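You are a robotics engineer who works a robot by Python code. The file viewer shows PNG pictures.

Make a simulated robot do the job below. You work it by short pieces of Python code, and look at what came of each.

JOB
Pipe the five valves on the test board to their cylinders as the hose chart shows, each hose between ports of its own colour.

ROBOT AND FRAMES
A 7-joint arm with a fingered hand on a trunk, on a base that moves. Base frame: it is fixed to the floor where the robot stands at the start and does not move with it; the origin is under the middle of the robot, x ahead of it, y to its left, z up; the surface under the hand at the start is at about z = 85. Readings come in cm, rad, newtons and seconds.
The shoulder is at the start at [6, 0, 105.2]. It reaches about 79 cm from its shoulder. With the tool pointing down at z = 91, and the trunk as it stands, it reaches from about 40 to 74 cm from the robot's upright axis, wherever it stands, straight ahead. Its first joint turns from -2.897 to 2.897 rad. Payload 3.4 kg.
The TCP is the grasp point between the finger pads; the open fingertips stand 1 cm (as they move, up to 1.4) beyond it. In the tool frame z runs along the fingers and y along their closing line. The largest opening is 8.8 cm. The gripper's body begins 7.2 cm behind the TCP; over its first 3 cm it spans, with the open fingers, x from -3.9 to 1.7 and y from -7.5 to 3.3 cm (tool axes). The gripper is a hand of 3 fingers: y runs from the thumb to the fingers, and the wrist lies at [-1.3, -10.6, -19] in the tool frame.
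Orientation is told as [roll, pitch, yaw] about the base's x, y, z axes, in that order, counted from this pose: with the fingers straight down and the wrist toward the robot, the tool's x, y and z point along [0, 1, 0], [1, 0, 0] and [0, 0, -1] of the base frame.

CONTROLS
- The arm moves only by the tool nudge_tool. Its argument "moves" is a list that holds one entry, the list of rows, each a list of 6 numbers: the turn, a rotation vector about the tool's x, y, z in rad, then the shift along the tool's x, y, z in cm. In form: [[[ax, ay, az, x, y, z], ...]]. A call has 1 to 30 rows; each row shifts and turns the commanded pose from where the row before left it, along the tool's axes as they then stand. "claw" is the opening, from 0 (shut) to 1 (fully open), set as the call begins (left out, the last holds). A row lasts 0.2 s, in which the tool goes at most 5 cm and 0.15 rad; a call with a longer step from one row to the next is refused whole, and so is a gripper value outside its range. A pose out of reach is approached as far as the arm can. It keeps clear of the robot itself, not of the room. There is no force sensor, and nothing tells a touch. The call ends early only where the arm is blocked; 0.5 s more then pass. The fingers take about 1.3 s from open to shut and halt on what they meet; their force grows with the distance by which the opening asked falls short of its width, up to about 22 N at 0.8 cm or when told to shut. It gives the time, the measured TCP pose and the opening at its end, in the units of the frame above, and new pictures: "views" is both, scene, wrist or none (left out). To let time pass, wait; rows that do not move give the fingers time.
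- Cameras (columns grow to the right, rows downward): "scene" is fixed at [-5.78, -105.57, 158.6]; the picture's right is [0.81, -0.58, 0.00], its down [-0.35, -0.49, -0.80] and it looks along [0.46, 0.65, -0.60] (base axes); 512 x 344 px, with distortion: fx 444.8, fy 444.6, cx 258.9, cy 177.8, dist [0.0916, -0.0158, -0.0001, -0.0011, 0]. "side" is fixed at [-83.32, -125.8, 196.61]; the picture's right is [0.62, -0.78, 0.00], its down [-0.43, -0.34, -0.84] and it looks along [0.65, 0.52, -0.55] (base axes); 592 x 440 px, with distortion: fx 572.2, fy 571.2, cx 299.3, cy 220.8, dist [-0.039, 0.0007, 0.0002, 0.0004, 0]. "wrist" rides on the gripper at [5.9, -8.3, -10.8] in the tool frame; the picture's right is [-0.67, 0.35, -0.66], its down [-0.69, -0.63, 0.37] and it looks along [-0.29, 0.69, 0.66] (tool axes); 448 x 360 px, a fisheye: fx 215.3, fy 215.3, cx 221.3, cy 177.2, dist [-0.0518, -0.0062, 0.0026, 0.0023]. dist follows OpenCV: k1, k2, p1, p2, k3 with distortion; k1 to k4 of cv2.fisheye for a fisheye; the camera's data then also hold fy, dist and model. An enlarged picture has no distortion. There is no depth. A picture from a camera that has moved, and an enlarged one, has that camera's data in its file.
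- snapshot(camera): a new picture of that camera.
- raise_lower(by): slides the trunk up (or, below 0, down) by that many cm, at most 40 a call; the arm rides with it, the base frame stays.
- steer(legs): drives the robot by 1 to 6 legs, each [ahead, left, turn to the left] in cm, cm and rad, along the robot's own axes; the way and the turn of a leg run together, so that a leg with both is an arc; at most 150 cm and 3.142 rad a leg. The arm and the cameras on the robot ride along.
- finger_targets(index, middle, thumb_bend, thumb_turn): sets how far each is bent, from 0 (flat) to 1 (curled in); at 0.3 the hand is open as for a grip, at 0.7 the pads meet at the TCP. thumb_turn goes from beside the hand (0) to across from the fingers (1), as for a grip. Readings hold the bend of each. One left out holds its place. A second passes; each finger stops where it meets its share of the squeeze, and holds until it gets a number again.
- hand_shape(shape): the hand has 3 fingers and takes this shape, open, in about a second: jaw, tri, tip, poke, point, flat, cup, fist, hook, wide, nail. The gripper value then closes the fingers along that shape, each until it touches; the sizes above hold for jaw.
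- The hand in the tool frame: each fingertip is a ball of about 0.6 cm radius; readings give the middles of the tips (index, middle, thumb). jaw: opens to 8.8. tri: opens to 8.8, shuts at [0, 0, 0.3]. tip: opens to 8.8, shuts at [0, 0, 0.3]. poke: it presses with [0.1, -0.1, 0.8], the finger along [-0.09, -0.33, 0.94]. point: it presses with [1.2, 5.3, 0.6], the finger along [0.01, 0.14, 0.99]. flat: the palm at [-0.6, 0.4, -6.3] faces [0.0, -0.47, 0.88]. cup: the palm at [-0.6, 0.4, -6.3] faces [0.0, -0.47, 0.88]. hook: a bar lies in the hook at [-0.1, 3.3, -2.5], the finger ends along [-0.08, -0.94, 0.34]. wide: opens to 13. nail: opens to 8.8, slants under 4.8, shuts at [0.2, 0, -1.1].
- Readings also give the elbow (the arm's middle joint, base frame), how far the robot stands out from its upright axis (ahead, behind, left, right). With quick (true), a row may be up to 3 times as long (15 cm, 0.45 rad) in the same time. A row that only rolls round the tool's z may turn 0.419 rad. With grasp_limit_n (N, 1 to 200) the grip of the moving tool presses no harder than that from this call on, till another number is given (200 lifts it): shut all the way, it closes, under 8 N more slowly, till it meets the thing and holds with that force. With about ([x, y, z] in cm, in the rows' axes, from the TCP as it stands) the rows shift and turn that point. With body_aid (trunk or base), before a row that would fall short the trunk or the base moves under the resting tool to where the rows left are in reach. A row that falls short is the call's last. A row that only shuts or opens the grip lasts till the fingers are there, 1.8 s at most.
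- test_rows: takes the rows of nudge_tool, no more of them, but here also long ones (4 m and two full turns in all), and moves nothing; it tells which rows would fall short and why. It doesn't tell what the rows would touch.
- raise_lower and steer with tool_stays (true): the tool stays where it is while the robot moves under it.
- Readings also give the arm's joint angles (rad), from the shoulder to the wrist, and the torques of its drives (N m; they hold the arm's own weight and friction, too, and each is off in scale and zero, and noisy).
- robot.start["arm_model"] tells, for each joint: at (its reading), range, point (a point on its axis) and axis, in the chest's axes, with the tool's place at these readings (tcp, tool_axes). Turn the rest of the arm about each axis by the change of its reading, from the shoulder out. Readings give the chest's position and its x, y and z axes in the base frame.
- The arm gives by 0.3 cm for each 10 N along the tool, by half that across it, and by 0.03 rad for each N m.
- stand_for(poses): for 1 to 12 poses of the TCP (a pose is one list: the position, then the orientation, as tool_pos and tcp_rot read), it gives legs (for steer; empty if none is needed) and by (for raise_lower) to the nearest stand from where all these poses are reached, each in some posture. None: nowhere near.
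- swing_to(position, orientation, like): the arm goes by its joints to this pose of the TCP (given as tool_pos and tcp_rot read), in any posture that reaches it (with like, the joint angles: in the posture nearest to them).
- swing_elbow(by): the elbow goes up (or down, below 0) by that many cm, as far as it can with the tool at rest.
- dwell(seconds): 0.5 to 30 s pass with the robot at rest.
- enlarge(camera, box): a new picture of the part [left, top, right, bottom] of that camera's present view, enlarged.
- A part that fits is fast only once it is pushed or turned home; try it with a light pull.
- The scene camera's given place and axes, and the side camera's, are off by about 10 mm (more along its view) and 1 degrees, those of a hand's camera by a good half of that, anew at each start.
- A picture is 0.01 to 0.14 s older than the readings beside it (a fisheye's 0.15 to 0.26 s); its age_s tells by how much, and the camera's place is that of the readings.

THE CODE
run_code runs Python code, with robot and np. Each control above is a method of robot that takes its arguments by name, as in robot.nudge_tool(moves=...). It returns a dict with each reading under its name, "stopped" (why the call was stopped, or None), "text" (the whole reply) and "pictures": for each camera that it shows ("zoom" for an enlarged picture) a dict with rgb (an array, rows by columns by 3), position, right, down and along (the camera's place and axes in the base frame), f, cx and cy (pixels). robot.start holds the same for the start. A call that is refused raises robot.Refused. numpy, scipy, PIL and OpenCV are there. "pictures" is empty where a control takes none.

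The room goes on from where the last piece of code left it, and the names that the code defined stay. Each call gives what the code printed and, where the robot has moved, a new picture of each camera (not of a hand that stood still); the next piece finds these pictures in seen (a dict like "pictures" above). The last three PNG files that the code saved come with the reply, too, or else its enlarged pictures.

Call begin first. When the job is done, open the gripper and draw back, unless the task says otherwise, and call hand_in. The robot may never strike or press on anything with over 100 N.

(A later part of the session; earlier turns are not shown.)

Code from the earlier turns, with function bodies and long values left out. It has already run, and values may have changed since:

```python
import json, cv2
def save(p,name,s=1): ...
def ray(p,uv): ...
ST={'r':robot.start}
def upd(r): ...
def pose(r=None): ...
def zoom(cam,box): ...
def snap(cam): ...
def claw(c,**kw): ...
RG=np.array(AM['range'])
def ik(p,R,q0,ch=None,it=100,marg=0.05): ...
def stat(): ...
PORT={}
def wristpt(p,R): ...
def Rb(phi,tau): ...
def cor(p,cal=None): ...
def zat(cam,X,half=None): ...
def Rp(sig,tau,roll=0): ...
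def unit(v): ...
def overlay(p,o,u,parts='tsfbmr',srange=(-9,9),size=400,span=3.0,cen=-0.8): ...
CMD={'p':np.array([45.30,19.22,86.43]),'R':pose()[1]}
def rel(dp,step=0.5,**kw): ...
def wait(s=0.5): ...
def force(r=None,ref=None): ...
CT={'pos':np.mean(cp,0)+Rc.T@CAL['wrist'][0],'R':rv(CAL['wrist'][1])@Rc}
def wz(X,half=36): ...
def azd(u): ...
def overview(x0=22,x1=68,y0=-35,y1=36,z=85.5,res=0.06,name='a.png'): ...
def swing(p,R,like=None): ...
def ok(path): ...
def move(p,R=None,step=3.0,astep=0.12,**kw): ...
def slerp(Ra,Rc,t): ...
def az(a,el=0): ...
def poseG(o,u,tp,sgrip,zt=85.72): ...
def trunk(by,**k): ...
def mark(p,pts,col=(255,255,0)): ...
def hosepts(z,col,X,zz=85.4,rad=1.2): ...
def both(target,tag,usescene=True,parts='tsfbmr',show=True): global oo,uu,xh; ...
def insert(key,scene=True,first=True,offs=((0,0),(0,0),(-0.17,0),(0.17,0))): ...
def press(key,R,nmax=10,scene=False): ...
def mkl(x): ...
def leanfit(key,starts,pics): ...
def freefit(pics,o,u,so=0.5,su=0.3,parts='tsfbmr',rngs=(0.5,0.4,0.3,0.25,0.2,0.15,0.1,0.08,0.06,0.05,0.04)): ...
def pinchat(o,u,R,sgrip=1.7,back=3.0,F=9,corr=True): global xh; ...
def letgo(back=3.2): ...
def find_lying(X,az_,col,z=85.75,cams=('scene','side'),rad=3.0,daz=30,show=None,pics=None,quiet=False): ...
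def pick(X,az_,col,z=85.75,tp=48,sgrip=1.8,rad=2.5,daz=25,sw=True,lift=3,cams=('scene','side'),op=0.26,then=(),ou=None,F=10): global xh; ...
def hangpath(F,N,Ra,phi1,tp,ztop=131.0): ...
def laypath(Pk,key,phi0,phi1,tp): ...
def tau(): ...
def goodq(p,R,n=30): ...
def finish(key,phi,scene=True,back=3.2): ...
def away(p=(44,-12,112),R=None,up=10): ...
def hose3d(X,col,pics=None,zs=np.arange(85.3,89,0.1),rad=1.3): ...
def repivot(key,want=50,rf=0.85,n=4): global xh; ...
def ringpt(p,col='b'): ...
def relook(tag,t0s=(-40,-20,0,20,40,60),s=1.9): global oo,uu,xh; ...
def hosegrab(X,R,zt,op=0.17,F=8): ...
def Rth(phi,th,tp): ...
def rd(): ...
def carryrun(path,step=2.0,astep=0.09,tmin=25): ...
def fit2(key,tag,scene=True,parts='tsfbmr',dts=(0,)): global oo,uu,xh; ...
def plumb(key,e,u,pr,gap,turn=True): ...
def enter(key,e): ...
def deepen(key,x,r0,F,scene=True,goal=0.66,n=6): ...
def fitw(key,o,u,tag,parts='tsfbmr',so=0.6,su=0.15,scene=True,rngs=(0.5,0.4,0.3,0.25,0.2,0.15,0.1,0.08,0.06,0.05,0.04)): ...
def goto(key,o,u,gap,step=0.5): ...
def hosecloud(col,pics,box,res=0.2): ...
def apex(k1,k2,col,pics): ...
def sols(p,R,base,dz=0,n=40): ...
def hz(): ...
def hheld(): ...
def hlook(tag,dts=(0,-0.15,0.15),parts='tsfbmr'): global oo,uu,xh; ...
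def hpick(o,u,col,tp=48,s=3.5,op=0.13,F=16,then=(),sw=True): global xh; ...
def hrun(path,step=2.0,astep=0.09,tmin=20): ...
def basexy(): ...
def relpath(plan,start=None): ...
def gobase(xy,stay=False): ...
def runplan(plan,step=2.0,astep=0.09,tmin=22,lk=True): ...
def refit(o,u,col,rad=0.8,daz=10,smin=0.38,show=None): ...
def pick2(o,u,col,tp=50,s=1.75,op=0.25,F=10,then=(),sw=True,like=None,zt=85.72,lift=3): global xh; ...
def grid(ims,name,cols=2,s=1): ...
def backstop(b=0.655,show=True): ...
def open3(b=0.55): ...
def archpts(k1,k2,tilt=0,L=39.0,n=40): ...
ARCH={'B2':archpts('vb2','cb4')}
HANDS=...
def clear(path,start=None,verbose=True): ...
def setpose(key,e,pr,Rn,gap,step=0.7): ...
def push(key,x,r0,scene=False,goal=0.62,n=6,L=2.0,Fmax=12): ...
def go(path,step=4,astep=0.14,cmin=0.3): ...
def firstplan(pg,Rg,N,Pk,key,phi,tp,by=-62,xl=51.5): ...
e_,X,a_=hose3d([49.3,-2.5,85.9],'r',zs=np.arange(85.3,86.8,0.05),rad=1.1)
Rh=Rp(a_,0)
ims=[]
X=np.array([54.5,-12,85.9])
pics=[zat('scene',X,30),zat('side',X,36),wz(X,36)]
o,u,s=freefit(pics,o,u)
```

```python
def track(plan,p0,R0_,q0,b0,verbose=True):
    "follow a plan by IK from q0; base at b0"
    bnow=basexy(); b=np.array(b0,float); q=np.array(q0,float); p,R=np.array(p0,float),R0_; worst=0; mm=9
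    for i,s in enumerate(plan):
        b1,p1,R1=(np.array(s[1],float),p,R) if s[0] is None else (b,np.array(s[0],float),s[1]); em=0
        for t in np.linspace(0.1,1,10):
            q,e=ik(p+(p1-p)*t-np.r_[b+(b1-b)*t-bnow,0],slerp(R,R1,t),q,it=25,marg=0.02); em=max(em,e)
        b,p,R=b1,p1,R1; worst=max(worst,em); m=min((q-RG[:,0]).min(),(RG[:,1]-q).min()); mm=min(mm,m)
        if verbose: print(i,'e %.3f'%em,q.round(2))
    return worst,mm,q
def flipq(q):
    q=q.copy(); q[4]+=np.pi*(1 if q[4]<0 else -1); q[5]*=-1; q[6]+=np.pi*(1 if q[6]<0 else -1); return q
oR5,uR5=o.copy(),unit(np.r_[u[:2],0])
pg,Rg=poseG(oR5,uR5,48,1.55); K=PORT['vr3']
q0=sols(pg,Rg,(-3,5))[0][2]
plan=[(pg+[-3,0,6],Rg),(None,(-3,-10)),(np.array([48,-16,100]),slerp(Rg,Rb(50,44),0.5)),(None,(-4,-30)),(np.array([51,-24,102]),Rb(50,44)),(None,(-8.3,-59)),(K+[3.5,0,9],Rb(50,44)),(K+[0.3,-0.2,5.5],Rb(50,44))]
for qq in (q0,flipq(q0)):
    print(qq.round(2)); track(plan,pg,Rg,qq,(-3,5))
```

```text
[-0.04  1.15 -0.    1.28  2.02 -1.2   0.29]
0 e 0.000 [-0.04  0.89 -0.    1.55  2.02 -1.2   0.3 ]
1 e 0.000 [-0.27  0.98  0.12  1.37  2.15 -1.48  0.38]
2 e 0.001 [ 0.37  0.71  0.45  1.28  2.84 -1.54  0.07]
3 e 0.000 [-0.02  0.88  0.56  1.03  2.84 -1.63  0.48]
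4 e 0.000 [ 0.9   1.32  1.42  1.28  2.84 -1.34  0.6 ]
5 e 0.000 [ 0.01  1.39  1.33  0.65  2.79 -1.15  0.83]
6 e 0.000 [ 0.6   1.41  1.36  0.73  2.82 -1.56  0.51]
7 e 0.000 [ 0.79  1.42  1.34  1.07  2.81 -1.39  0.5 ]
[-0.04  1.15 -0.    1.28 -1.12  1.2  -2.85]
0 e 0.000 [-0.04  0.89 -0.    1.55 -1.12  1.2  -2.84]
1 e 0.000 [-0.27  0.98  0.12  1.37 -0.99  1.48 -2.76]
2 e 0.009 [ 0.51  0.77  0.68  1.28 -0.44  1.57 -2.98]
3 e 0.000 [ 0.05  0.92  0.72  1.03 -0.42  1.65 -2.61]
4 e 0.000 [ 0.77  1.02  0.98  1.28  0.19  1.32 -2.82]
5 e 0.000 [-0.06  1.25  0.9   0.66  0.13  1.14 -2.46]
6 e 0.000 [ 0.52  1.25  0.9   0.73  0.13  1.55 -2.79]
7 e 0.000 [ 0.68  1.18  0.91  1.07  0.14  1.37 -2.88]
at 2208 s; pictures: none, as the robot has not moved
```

```python
qf=flipq(q0); Rf=Rb(50,42)
plan=[(pg+[-2,0,5],Rg),(None,(-3,-15)),(np.array([47,-12,98]),slerp(Rg,Rf,0.25)),(None,(-3,-27)),(np.array([46,-12,100]),slerp(Rg,Rf,0.6)),(None,(-3,-35)),(np.array([50,-18,102]),Rf),(None,(-5,-48)),(np.array([53,-36,103]),Rf),(None,(-8.3,-61)),(K+[3.5,0,9],Rf),(K+[0.3,-0.2,5.5],Rf)]
track(plan,pg,Rg,qf,(-3,5))
print(clear(plan,start=(pg,Rg)))
print(ARCH['B2'][::4].round(1))
```

```text
0 e 0.000 [-0.04  0.94 -0.    1.48 -1.12  1.2  -2.85]
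1 e 0.000 [-0.35  1.11  0.15  1.16 -0.96  1.58 -2.77]
2 e 0.000 [-0.09  0.71  0.31  1.4  -0.58  1.53 -2.82]
3 e 0.000 [-0.34  0.93  0.35  1.04 -0.55  1.73 -2.68]
4 e 0.000 [ 0.1   0.69  0.54  1.34 -0.04  1.41 -2.71]
5 e 0.000 [-0.1   0.81  0.55  1.15 -0.06  1.43 -2.55]
6 e 0.000 [ 0.54  0.81  0.78  1.5   0.53  1.1  -2.94]
7 e 0.000 [ 0.18  0.93  0.76  1.26  0.5   0.96 -2.74]
8 e 0.000 [ 0.48  0.96  0.71  1.14  0.46  1.32 -2.88]
9 e 0.000 [ 0.11  1.13  0.68  0.77  0.42  1.25 -2.67]
10 e 0.000 [ 0.44  1.15  0.65  0.82  0.4   1.5  -2.9 ]
11 e 0.002 [ 0.6   1.09  0.74  1.13  0.35  1.33 -2.98]
clear [(0, 35.1, 'idx', 'B2'), (2, 35.1, 'idx', 'B2'), (4, 28.5, 'cam', 'B2'), (6, 14.4, 'wrist', 'B2'), (8, 4.6, 'cam', 'B2'), (10, 1.1, 'knk', 'B2'), (11, 2.8, 'idx', 'B2')]
1.1
[[ 45.4 -49.2  95.4]
 [ 45.2 -49.4  99.3]
 [ 44.8 -49.9 103.1]
 [ 43.6 -51.3 106.6]
 [ 41.5 -53.6 108.8]
 [ 39.  -56.5 109. ]
 [ 36.8 -59.  107.1]
 [ 35.5 -60.4 103.7]
 [ 35.2 -60.7  99.9]
 [ 35.4 -60.5  96. ]]
at 2208 s; pictures: none, as the robot has not moved
```

```python
ims=[]
gobase((-3,4))
move([40,-3,112],step=4)
pg,Rg=poseG(oR5,uR5,47,1.55)
pa=np.array([44,-10,108.]); qa,e=ik(pa,Rg,qf); print(qa,e)
swing(pa,Rg,like=qa); stat()
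oo_=oR5.copy(); oo_[2]=85.86
okp=pick2(oo_,uR5,'r',tp=47,s=1.55,op=0.22,F=11,sw=False,zt=85.68)
print(okp); stat()
grid(ims,'a.png',4)
```

```text
base [-3.2, 3.97, -0.004] None
[ 0.28  0.35  0.45  1.86 -1.12  1.47 -2.95] 0.04343055313521393
t 2213.9 p [44.12, -9.91, 108.12] rot [0.82, -0.003, -2.399] w 2.25 q [0.339, 0.367, 0.522, 1.852, -1.138, 1.494, -2.991] el [15.16, 1.64, 134.64] base [-3.2, 3.97, -0.004] tr [-58.6, 0.4]
  refit [ 55. -13.] az -46.1 sc 0.49
  refit [ 54.44 -12.88] az -55.2 sc 0.23
  touch [(-0.1, 2.4), (-0.18, 5.9)] tips [85.8  85.84]
lift h,s [-0.3   1.95] tau,psi [43.  0.] sc 0.52 w 1.01 axis [ 0.69 -0.72  0.07]
True
t 2230.7 p [53.74, -11.6, 88.82] rot [0.822, -0.002, -2.374] w 1.01 q [0.157, 1.084, 0.314, 1.337, -1.353, 1.365, -2.836] el [27.36, 0.89, 120.83] base [-3.2, 3.97, -0.004] tr [-58.6, 0.4]
at 2231 s; pictures: scene, wrist, side, a.png
```

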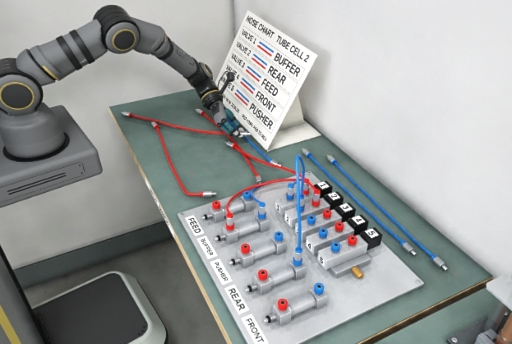

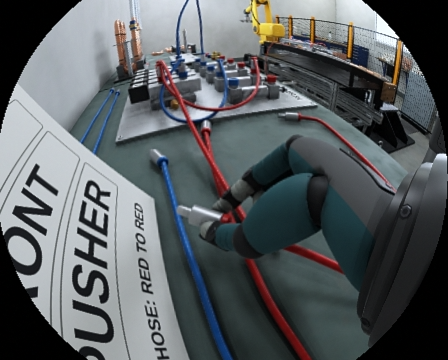

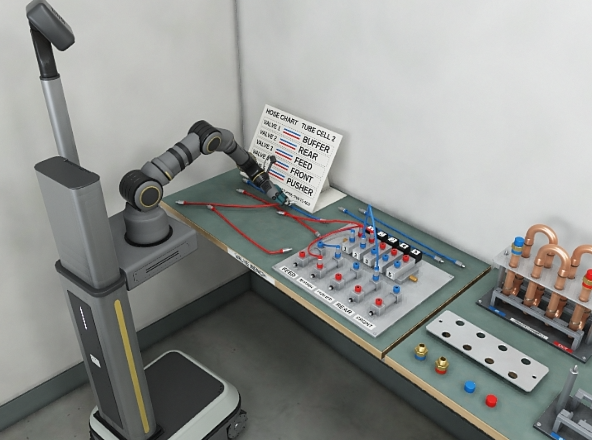

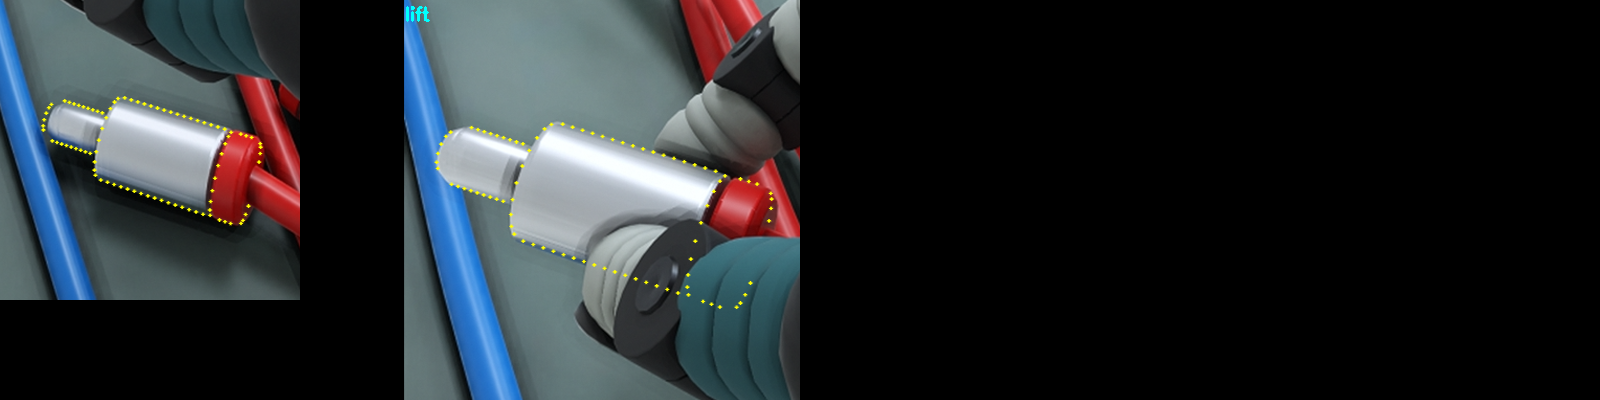

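```python
ims=[]
pg,Rg=CMD['p'].copy(),CMD['R'].copy(); Rf=Rb(44,42)
plan=[(np.array([52.3,-13.5,94]),Rg),(None,(-3,-15)),(np.array([49,-16,98]),slerp(Rg,Rf,0.25)),(None,(-3,-29)),(np.array([48,-17,100]),slerp(Rg,Rf,0.6)),(None,(-3,-38)),(np.array([50,-20,102]),Rf)]
plan2=[(None,(-5,-50)),(np.array([54.5,-38,103]),Rf),(None,(-8.3,-62)),(K+[5,0,9.5],Rf),(K+[0.3,-0.2,5.5],Rf)]
w,m,q=track(plan+plan2,pg,Rg,ST['r']['joint angles'],basexy()); clear(plan+plan2)
if ok(relpath(plan)): print(runplan(plan))
stat(); grid(ims,'a.png',4)
```

```text
0 e 0.000 [ 0.22  0.89  0.33  1.5  -1.33  1.35 -2.88]
1 e 0.000 [-0.13  1.05  0.45  1.25 -1.19  1.69 -2.77]
2 e 0.000 [ 0.2   0.79  0.63  1.38 -0.81  1.58 -2.79]
3 e 0.000 [-0.15  1.    0.66  1.03 -0.79  1.78 -2.63]
4 e 0.000 [ 0.37  0.83  0.9   1.32 -0.31  1.42 -2.57]
5 e 0.000 [ 0.11  0.92  0.88  1.15 -0.33  1.44 -2.41]
6 e 0.000 [ 0.78  1.    1.2   1.62  0.13  0.87 -2.62]
7 e 0.000 [ 0.39  1.05  1.11  1.39  0.1   0.75 -2.47]
8 e 0.000 [ 0.66  1.12  1.1   1.18  0.08  1.16 -2.64]
9 e 0.000 [ 0.26  1.22  1.05  0.86  0.04  1.11 -2.5 ]
10 e 0.000 [ 0.58  1.24  1.05  0.9   0.05  1.33 -2.69]
11 e 0.000 [ 0.79  1.18  1.07  1.3   0.06  1.13 -2.78]
clear [(0, 33.3, 'idx', 'B2'), (2, 31.4, 'idx', 'B2'), (4, 23.8, 'cam', 'B2'), (6, 12.5, 'wrist', 'B2'), (8, 4.0, 'cam', 'B2'), (10, 2.5, 'knk', 'B2'), (11, 2.3, 'idx', 'B2')]
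w0 h,s [-0.23  1.9 ] tau,psi [39. -1.] sc 0.55 w 0.86 axis [ 0.7  -0.7   0.14]
base [-2.51, -14.6, -0.006] None
w1 h,s [-0.1   1.85] tau,psi [36.  1.] sc 0.55 w 0.86 axis [ 0.67 -0.72  0.19]
w2 h,s [-0.36  1.83] tau,psi [29. -1.] sc 0.44 w 0.85 axis [ 0.43 -0.9  -0.05]
base [-3.54, -29.71, -0.012] None
w3 h,s [-0.68  1.9 ] tau,psi [24. -3.] sc 0.30 w 0.73 axis [ 0.44 -0.9   0.05]
w4 h,s [-0.37  1.73] tau,psi [ 4. -4.] sc 0.42 w 0.72 axis [-0.04 -0.98 -0.22]
pivoted or lost at 4
False
t 2244.6 p [48.03, -17.09, 100.12] rot [-0.202, 0.345, 2.942] w 0.72 q [0.326, 0.852, 0.874, 1.265, -0.311, 1.44, -2.58] el [23.39, -33.88, 126.79] base [-3.53, -29.7, -0.012] tr [-58.7, 0.3]
at 2245 s; pictures: scene, wrist, side, a.png
```

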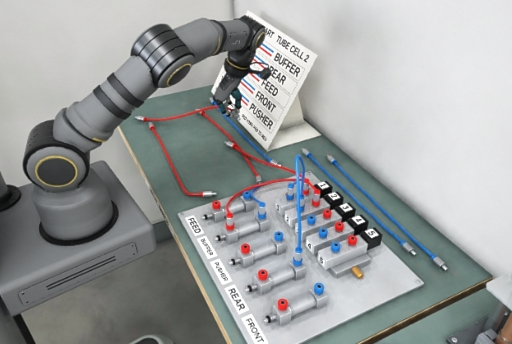

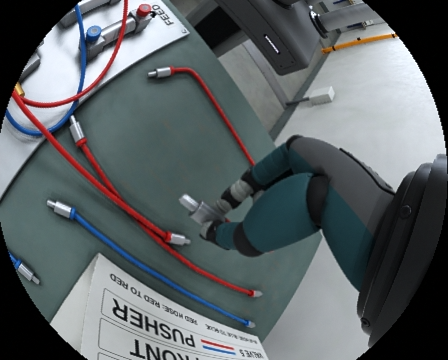

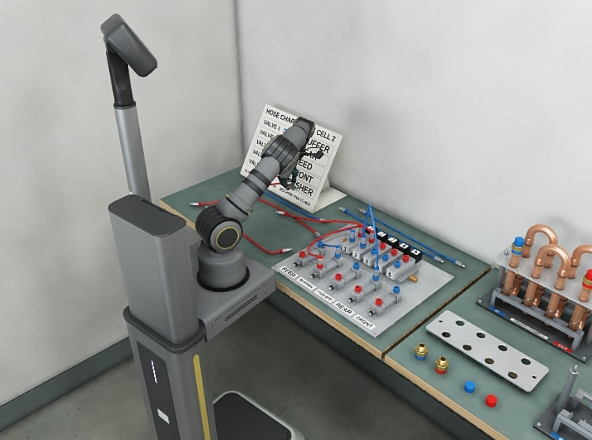

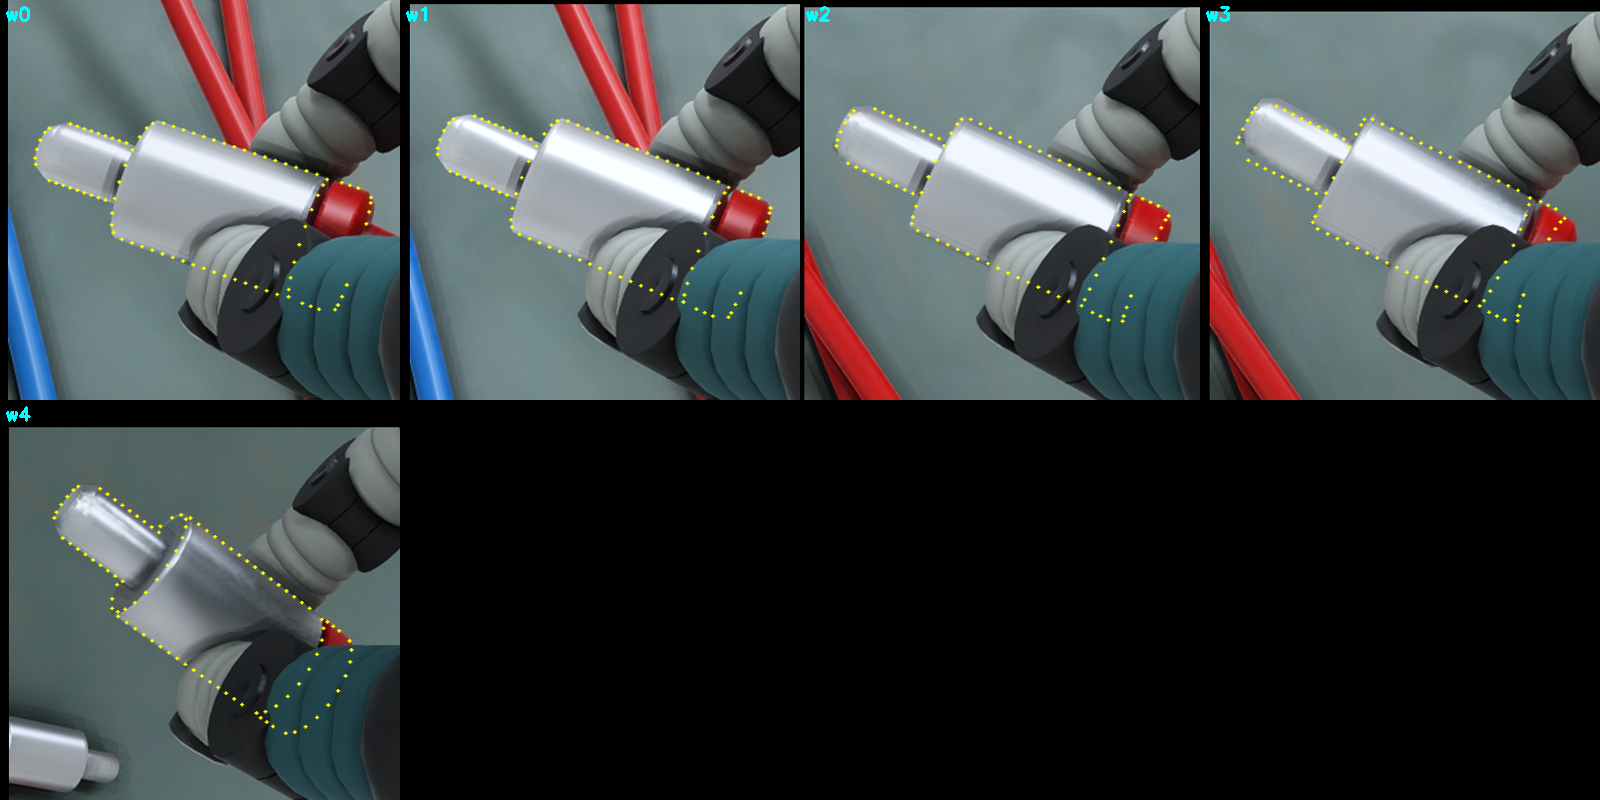

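```python
ims=[]
p,R=pose()
a=zat('scene',p+[-2,8,-5],60); b=zat('side',p+[-2,8,-5],60); c=zat('scene',p,20); d=zat('side',p,24)
grid([cv2.resize(x['rgb'],(600,600)) for x in (a,b,c,d)],'a.png',2)
```

```text
at 2247 s; pictures: a.png
```

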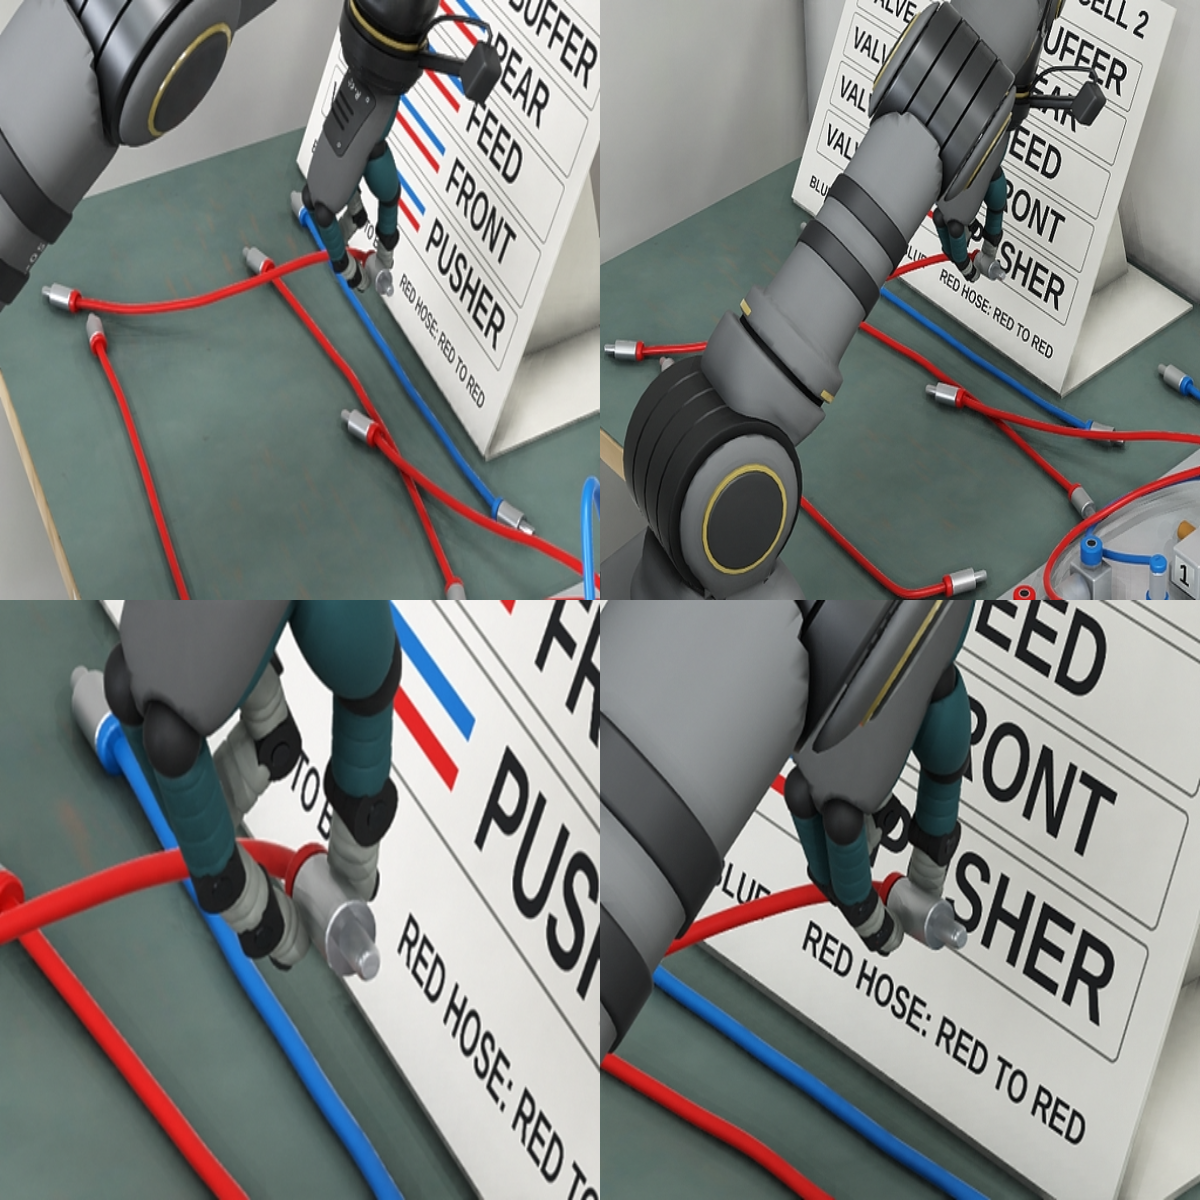

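```python
sc=cor(snap('scene')); 
def onplane(p,uv,z):
    d=ray(p,np.array(uv,float)); return p['position']+d*(z-p['position'][2])/d[2]
print(onplane(sc,(139,119),85.75))
for sg in (-60,-68,-76):
  for X in ([44,-22],[46,-20]):
    pg,Rg=poseG(np.r_[X,85.75],az(sg),47,1.55); out=[]
    for b in [(-3,-20),(-3,-12),(-3,-4)]:
        q,e=ik(pg-np.r_[np.array(b)-basexy(),0],Rg,[0.1,1.0,0.5,1.3,-1.0,1.6,-2.7],marg=0.02); out.append((round(e,3),q[4:].round(2).tolist()))
    print(sg,X,out)
```

```text
[34.74 18.35 85.75]
-60 [44, -22] [(np.float64(0.0), [-1.06, 1.62, -2.39]), (np.float64(0.0), [-1.15, 1.5, -2.44]), (np.float64(0.0), [-1.24, 1.38, -2.52])]
-60 [46, -20] [(np.float64(0.0), [-1.05, 1.68, -2.45]), (np.float64(0.0), [-1.13, 1.55, -2.49]), (np.float64(0.0), [-1.22, 1.43, -2.55])]
-68 [44, -22] [(np.float64(0.0), [-0.98, 1.7, -2.38]), (np.float64(0.0), [-1.06, 1.58, -2.44]), (np.float64(0.0), [-1.14, 1.47, -2.53])]
-68 [46, -20] [(np.float64(0.0), [-0.98, 1.77, -2.44]), (np.float64(0.0), [-1.05, 1.64, -2.49]), (np.float64(0.0), [-1.12, 1.53, -2.56])]
-76 [44, -22] [(np.float64(0.0), [-0.91, 1.78, -2.37]), (np.float64(0.0), [-0.98, 1.67, -2.44]), (np.float64(0.0), [-1.06, 1.57, -2.54])]
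-76 [46, -20] [(np.float64(0.0), [-0.91, 1.86, -2.44]), (np.float64(0.0), [-0.97, 1.73, -2.48]), (np.float64(0.0), [-1.04, 1.63, -2.57])]
at 2250 s; pictures: none, as the robot has not moved
```

```python
ims=[]
pg,Rg=poseG(np.array([44.5,-23,85.75]),az(-72),47,1.8)
plan=[(pg+[1,2,10],Rg),(None,(-3,-18)),(pg+[0,0.5,4],Rg),(pg+[0,0,1.5],Rg)]
if ok(relpath(plan)):
    for s in plan:
        if s[0] is None: gobase(s[1],True)
        else: move(*s,step=1.5,astep=0.09)
        wait(); relook('d')
    r0=move(pg+[0,0,0.9],Rg,step=0.3)
    for z in (0.6,0.4,0.25,0.12):
        r=move(pg+[0,0,z],Rg,step=0.2); f=force(r,r0); print(z,f.round(1))
        if f[2]>2.5: break
    wait(); relook('down')
stat(); grid(ims,'a.png',4)
```

```text
d h,s [-0.3   1.69] tau,psi [-19.42  -3.94] sc 0.52 w 0.7 axis [ 0.19 -0.36  0.91]
base [-2.66, -18.11, -0.005] None
d h,s [-0.31  1.69] tau,psi [-17.26  -3.6 ] sc 0.52 w 0.7 axis [ 0.19 -0.39  0.9 ]
d h,s [-0.35  1.71] tau,psi [-9.16  0.16] sc 0.55 w 0.94 axis [ 0.17 -0.53  0.83]
d h,s [-0.51  1.86] tau,psi [28.12 -2.77] sc 0.55 w 0.92 axis [ 0.34 -0.88  0.32]
0.6 [-0.4  0.8  0.1]
0.4 [0.  0.7 0.3]
0.25 [ 0.  -0.2 -0.1]
0.12 [-0.5  1.5  0.9]
down h,s [-0.45  1.96] tau,psi [35.39  0.92] sc 0.51 w 0.86 axis [ 0.29 -0.94  0.2 ]
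t 2267.5 p [43.81, -21.09, 86.04] rot [0.821, 0.004, -2.828] w 0.86 q [-0.274, 1.134, 0.044, 1.286, -0.672, 1.56, -2.552] el [27.56, -11.22, 119.38] base [-2.66, -18.12, -0.005] tr [-58.7, 0.3]
at 2268 s; pictures: scene, wrist, side, a.png
```

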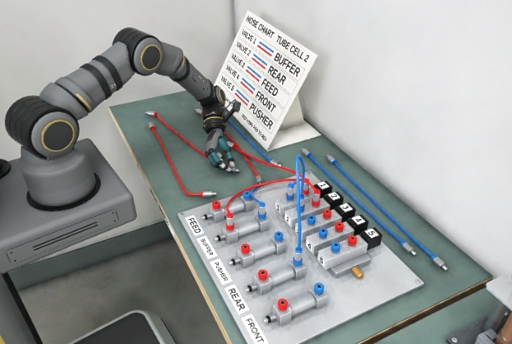

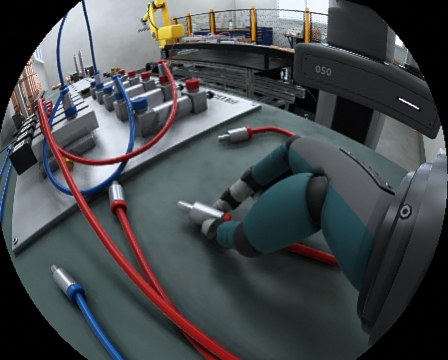

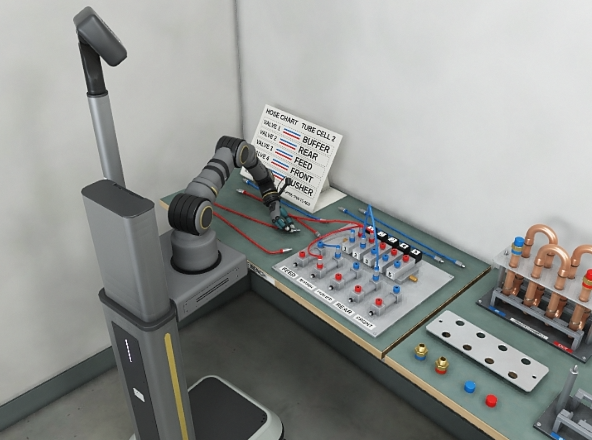

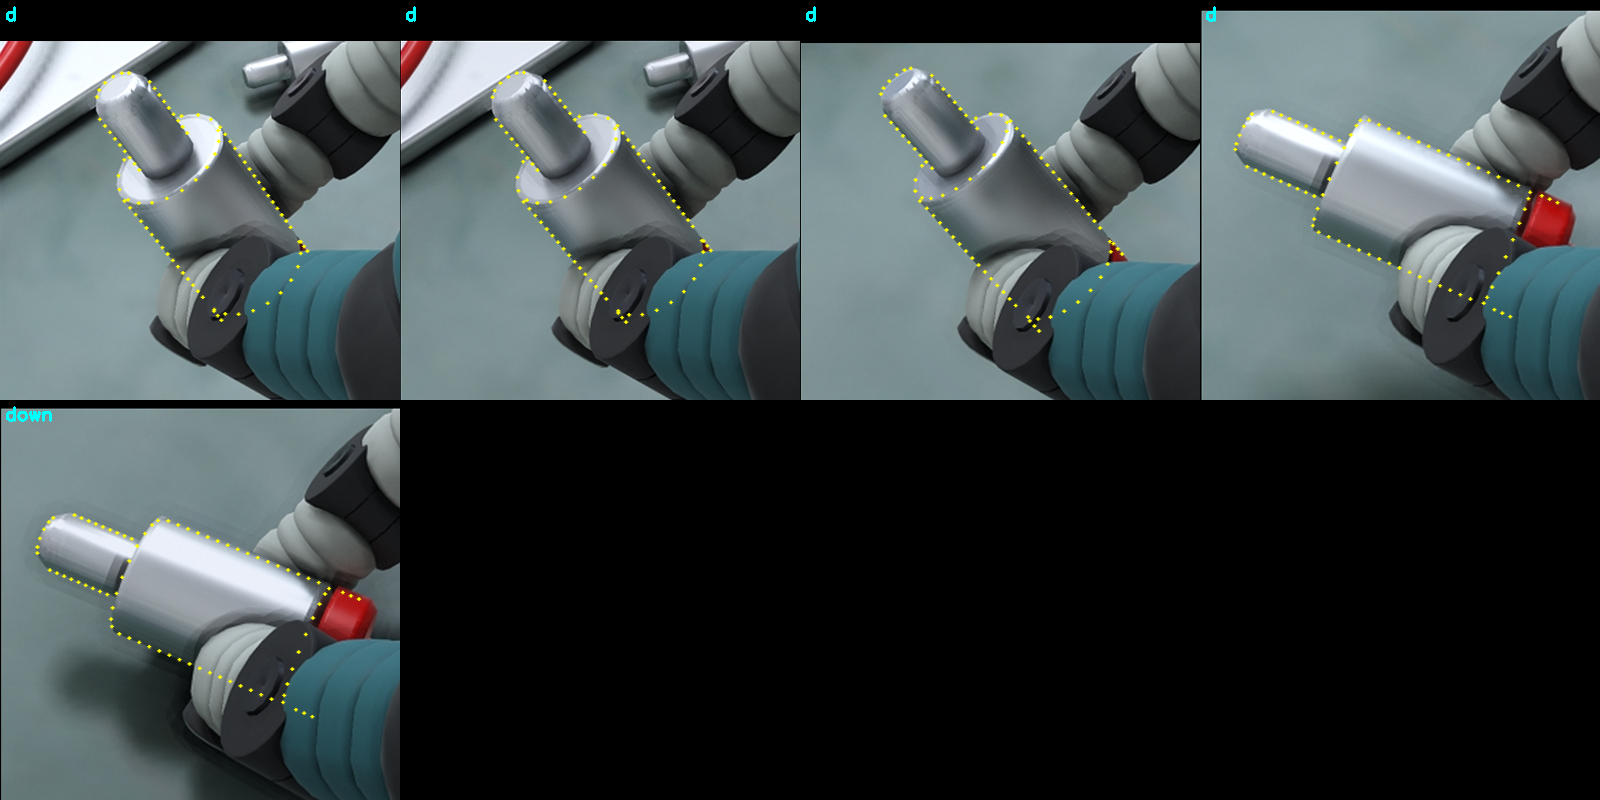

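```python
ims=[]
claw(0.22); rel([0,0,3],step=1); wait()
o,u=find_lying(np.array([44.2,-22.0,85.75]),-72,'r',rad=1.2,daz=20,pics=[wz(np.array([44.2,-22,85.75])),zat('scene',np.array([44.2,-22,85.75]))],show=ims)
okp=pick2(o,u,'r',tp=50,s=1.5,op=0.22,F=14,sw=False,zt=85.70,lift=2)
print(okp)
if okp: backstop(); r=upd(robot.finger_targets(middle=0.70)); print(r['bend'],np.array(r['fingertips']).round(2)); hlook('0.7',dts=(0,))
stat(); grid(ims,'a.png',4)
```

```text
plug [ 44.52 -23.07  85.75] az -77.3 scores 2.8 0.35
  refit [ 44.3  -23.08] az -77.7 sc 0.50
  refit [ 44.37 -23.07] az -77.6 sc 0.53
  touch [(-0.1, 2.3), (-0.18, 2.6)] tips [85.7 85.7]
lift h,s [-0.13  1.7 ] tau,psi [50. -1.] sc 0.47 w 0.56 axis [ 0.23 -0.97  0.  ]
True
  backstop [0.64, 0.65, 0.66, 1.0] [[0.09, 0.97, 0.43], [-0.97, 1.13, 0.29], [0.12, -1.25, 0.35]]
stop h,s [-0.12  1.73] tau,psi [49.  0.] sc 0.48 w 0.64 axis [ 0.21 -0.98  0.01]
[0.66, 0.69, 0.67, 1.0] [[ 0.12  0.91  0.49]
 [-0.93  0.55  0.38]
 [ 0.12 -1.33  0.28]]
0.7 h,s [-0.08  1.75] tau,psi [50.  2.] sc 0.48 w 0.63 axis [ 0.18 -0.98  0.01]
t 2290.8 p [43.8, -21.42, 87.81] rot [0.875, -0.003, -2.929] w 0.63 q [-0.265, 1.166, 0.035, 1.19, -0.637, 1.674, -2.517] el [27.77, -11.53, 118.36] base [-2.66, -18.12, -0.005] tr [-58.7, 0.3]
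at 2291 s; pictures: scene, wrist, side, a.png
```

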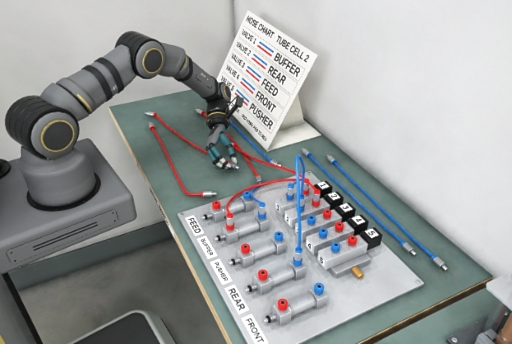

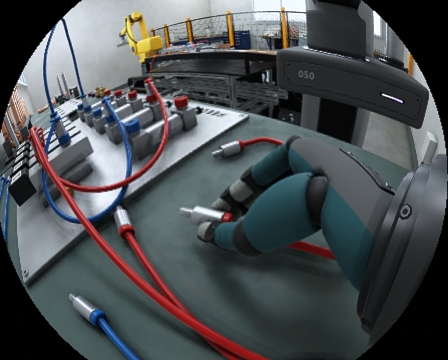

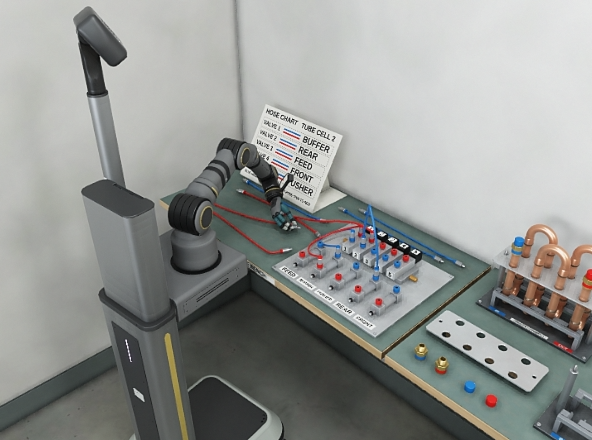

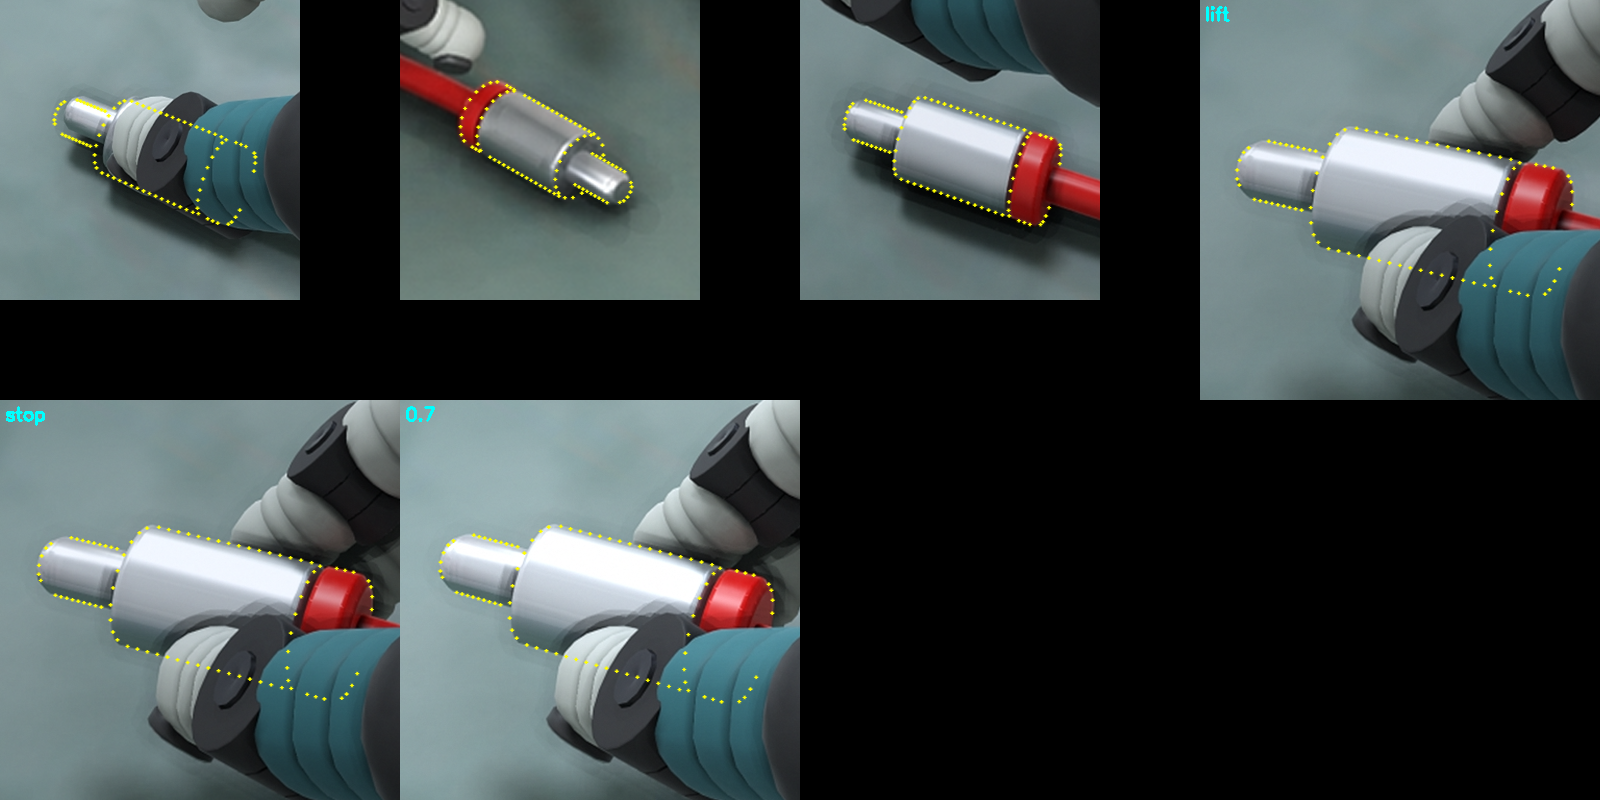

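```python
ims=[]
pg,Rg=CMD['p'].copy(),CMD['R'].copy(); Rf=Rb(44,42)
plan=[(np.array([44.5,-21,92]),slerp(Rg,Rf,0.2)),(None,(-3,-34)),(np.array([46,-20,95]),slerp(Rg,Rf,0.6)),(None,(-4,-42)),(np.array([50,-21,98.5]),Rf)]
plan2=[(None,(-5,-52)),(np.array([54.5,-38,100.5]),Rf),(None,(-8.3,-62)),(K+[5,0,8],Rf),(K+[0.3,-0.2,5.5],Rf)]
w,m,q=track(plan+plan2,pg,Rg,ST['r']['joint angles'],basexy()); clear(plan+plan2)
if ok(relpath(plan)): print(runplan(plan))
stat(); grid(ims,'a.png',4)
```

```text
0 e 0.000 [-0.09  0.91  0.13  1.3  -0.45  1.58 -2.61]
1 e 0.000 [-0.37  1.16  0.22  0.85 -0.35  1.84 -2.41]
2 e 0.000 [ 0.08  0.78  0.43  1.35  0.07  1.31 -2.56]
3 e 0.000 [-0.11  0.92  0.44  1.12  0.06  1.35 -2.41]
4 e 0.000 [ 0.46  0.87  0.78  1.54  0.58  0.89 -2.94]
5 e 0.000 [ 0.18  0.96  0.75  1.36  0.56  0.77 -2.79]
6 e 0.000 [ 0.44  0.99  0.68  1.17  0.5   1.16 -2.87]
7 e 0.000 [ 0.13  1.15  0.65  0.83  0.46  1.14 -2.69]
8 e 0.000 [ 0.43  1.15  0.63  0.85  0.44  1.38 -2.86]
9 e 0.002 [ 0.61  1.02  0.71  1.26  0.44  1.2  -2.98]
clear [(0, 26.5, 'tips', 'B2'), (2, 18.5, 'cam', 'B2'), (4, 9.9, 'wrist', 'B2'), (6, 3.3, 'cam', 'B2'), (8, 2.0, 'knk', 'B2'), (9, 2.4, 'idx', 'B2')]
w0 h,s [-0.07  1.78] tau,psi [49.  5.] sc 0.46 w 0.63 axis [-0.   -0.95 -0.3 ]
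base [-3.19, -33.74, -0.009] None
w1 h,s [-0.06  1.78] tau,psi [49.  5.] sc 0.48 w 0.63 axis [-0.   -0.95 -0.3 ]
w2 h,s [-0.1   1.75] tau,psi [44.  3.] sc 0.45 w 0.63 axis [-0.12 -0.59 -0.8 ]
base [-4.02, -42.15, -0.01] None
w3 h,s [-0.19  1.81] tau,psi [41.  4.] sc 0.43 w 0.63 axis [-0.15 -0.62 -0.77]
w4 h,s [-0.14  1.82] tau,psi [39.  2.] sc 0.47 w 0.63 axis [-0.06 -0.01 -1.  ]
True
t 2304.4 p [49.91, -20.91, 98.58] rot [-0.839, 0.002, 2.344] w 0.63 q [0.478, 0.894, 0.82, 1.538, 0.529, 0.871, -2.908] el [22.31, -50.0, 125.82] base [-4.02, -42.14, -0.01] tr [-58.7, 0.3]
at 2305 s; pictures: scene, wrist, side, a.png
```

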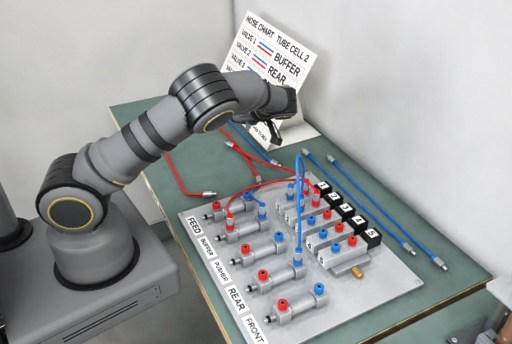

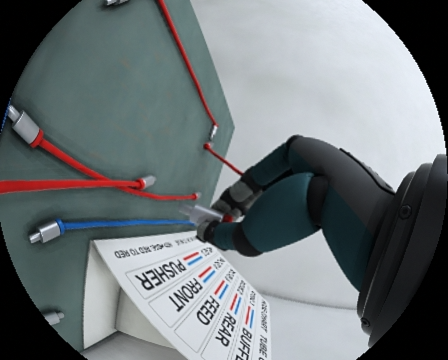

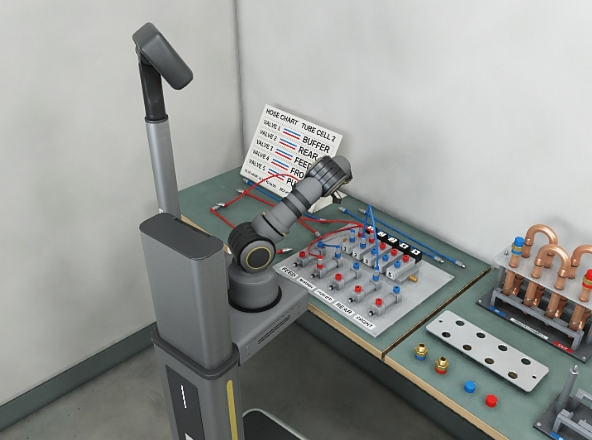

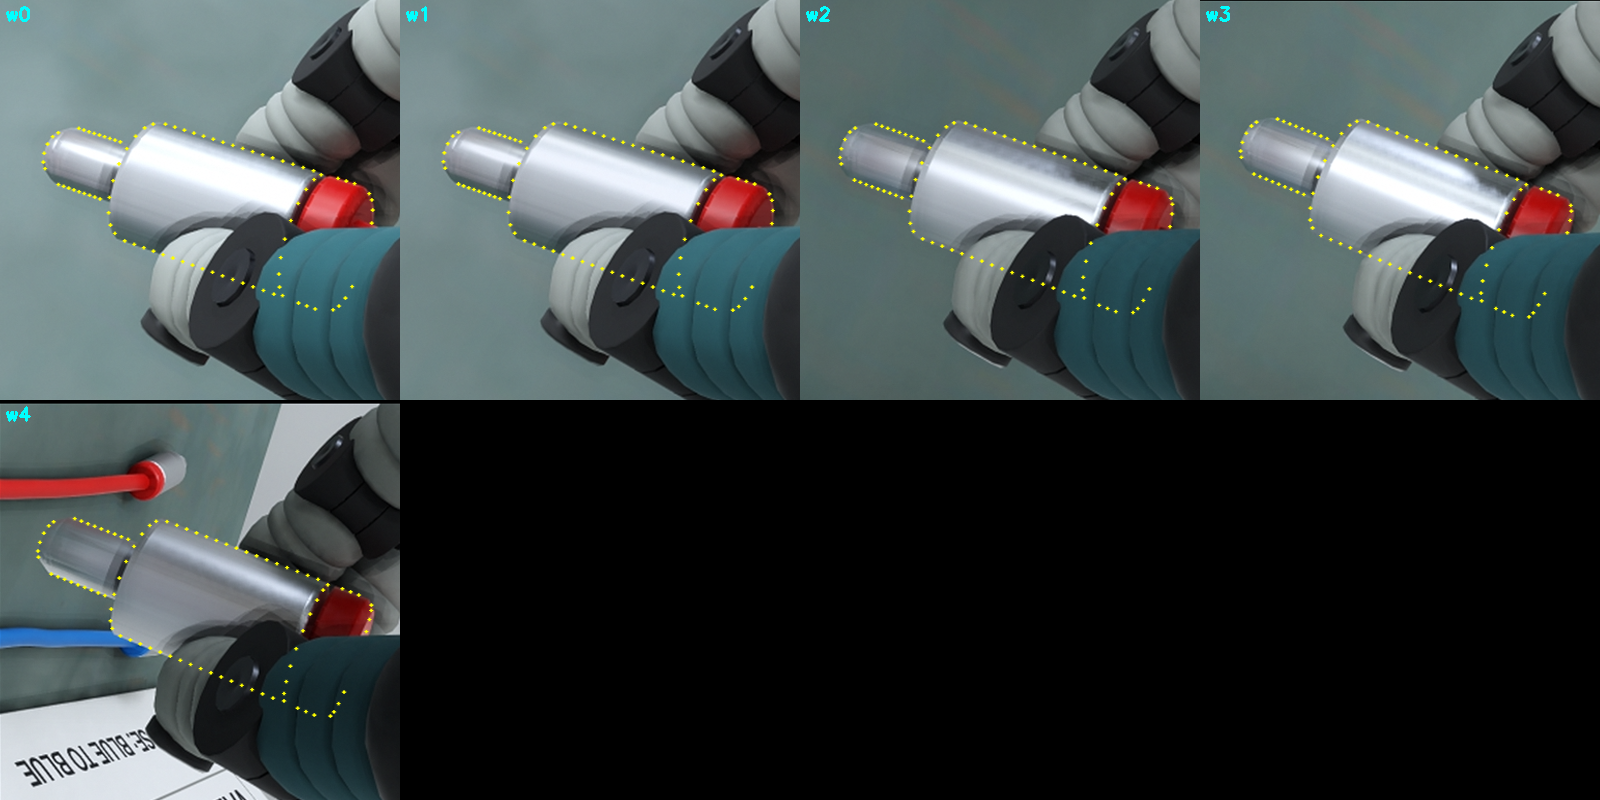

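```python
ims=[]
Rf=Rb(44,38)
plan2=[(None,(-5,-52)),(np.array([55,-38,100.3]),Rf),(None,(-8.3,-62)),(K+[5.5,0,8],Rf),(K+[0.3,-0.2,5.5],Rf)]
clear(plan2)
if ok(relpath(plan2)):
    good=runplan(plan2); print(good)
    if good: wait(); e,u,pr=fit2('vr3','over',scene=False)
stat(); grid(ims,'a.png',4)
```

```text
clear [(1, 3.4, 'cam', 'B2'), (3, 2.2, 'knk', 'B2'), (4, 2.5, 'idx', 'B2')]
base [-4.68, -51.7, -0.01] None
w0 h,s [0.12 1.81] tau,psi [40.  2.] sc 0.48 w 0.63 axis [-0.06 -0.   -1.  ]
w1 h,s [-0.26  1.82] tau,psi [36.  5.] sc 0.25 w 0.0 axis [-0.09  0.03 -1.  ]
pivoted or lost at 1
False
t 2313.6 p [55.06, -37.91, 100.39] rot [-0.905, -0.004, 2.336] w 0.0 q [0.501, 1.047, 0.792, 1.189, 0.442, 1.112, -2.906] el [23.14, -61.56, 122.44] base [-4.68, -51.69, -0.01] tr [-58.7, 0.3]
at 2314 s; pictures: scene, wrist, side, a.png
```

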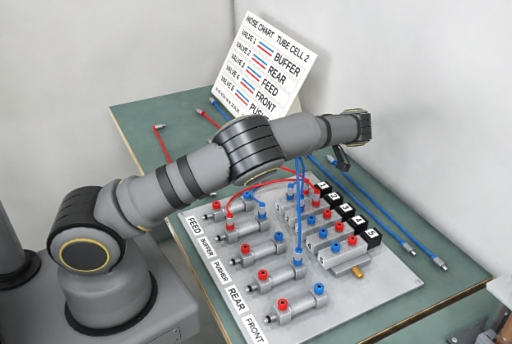

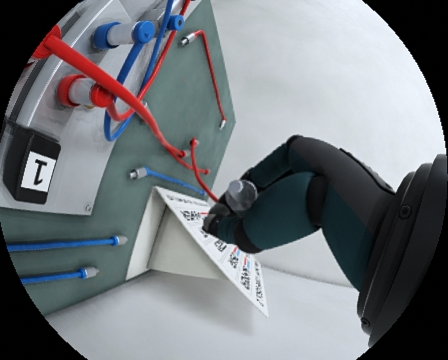

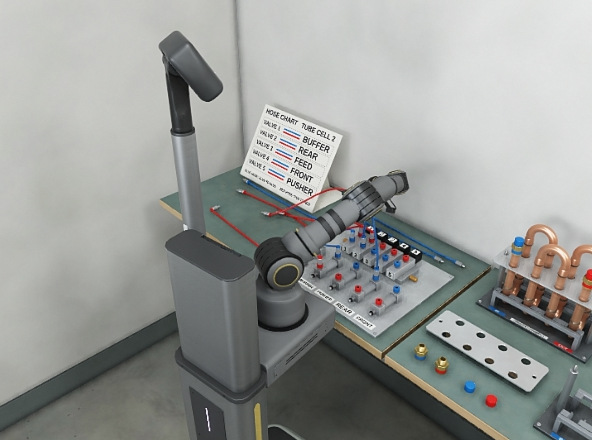

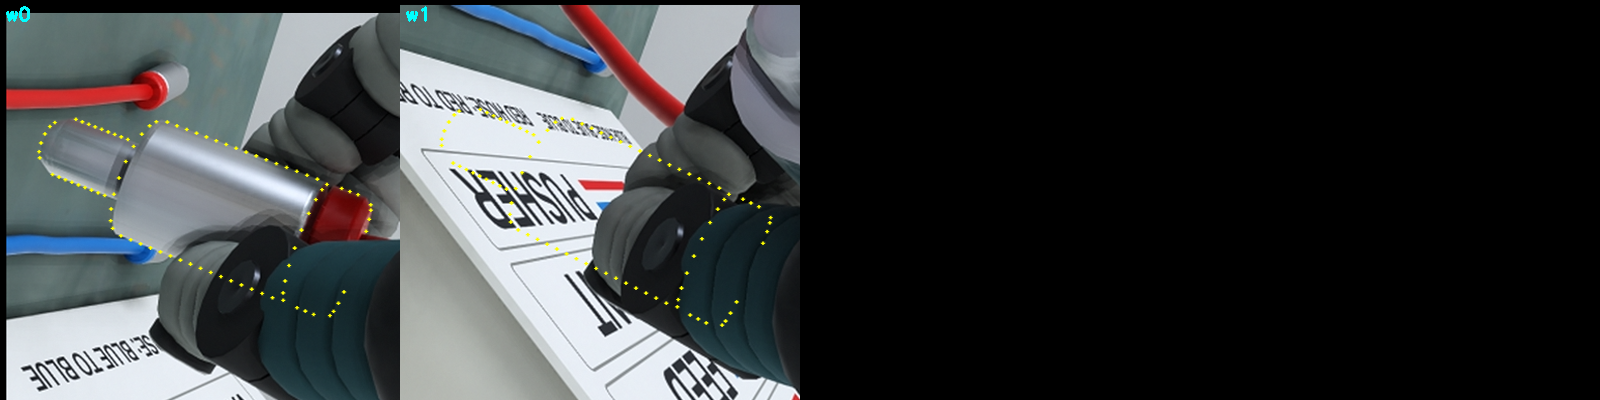

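```python
ims=[]; xh=None
print(ST['r']['fingertips'],ST['r']['bend'])
p,R=pose()
a=zat('side',p+[-4,16,-7],64); c=cor(zoom('wrist',[150,110,290,250])); d=zat('side',np.array([46,-2,86.]),24)
grid([cv2.resize(x['rgb'],(560,560)) for x in (a,c,d)],'a.png',3)
```

```text
[[0.19, 0.26, 0.19], [-0.9, 0.55, 0.39], [0.15, -0.6, 0.15]] [0.71, 0.7, 0.68, 1.0]
at 2315 s; pictures: a.png
```

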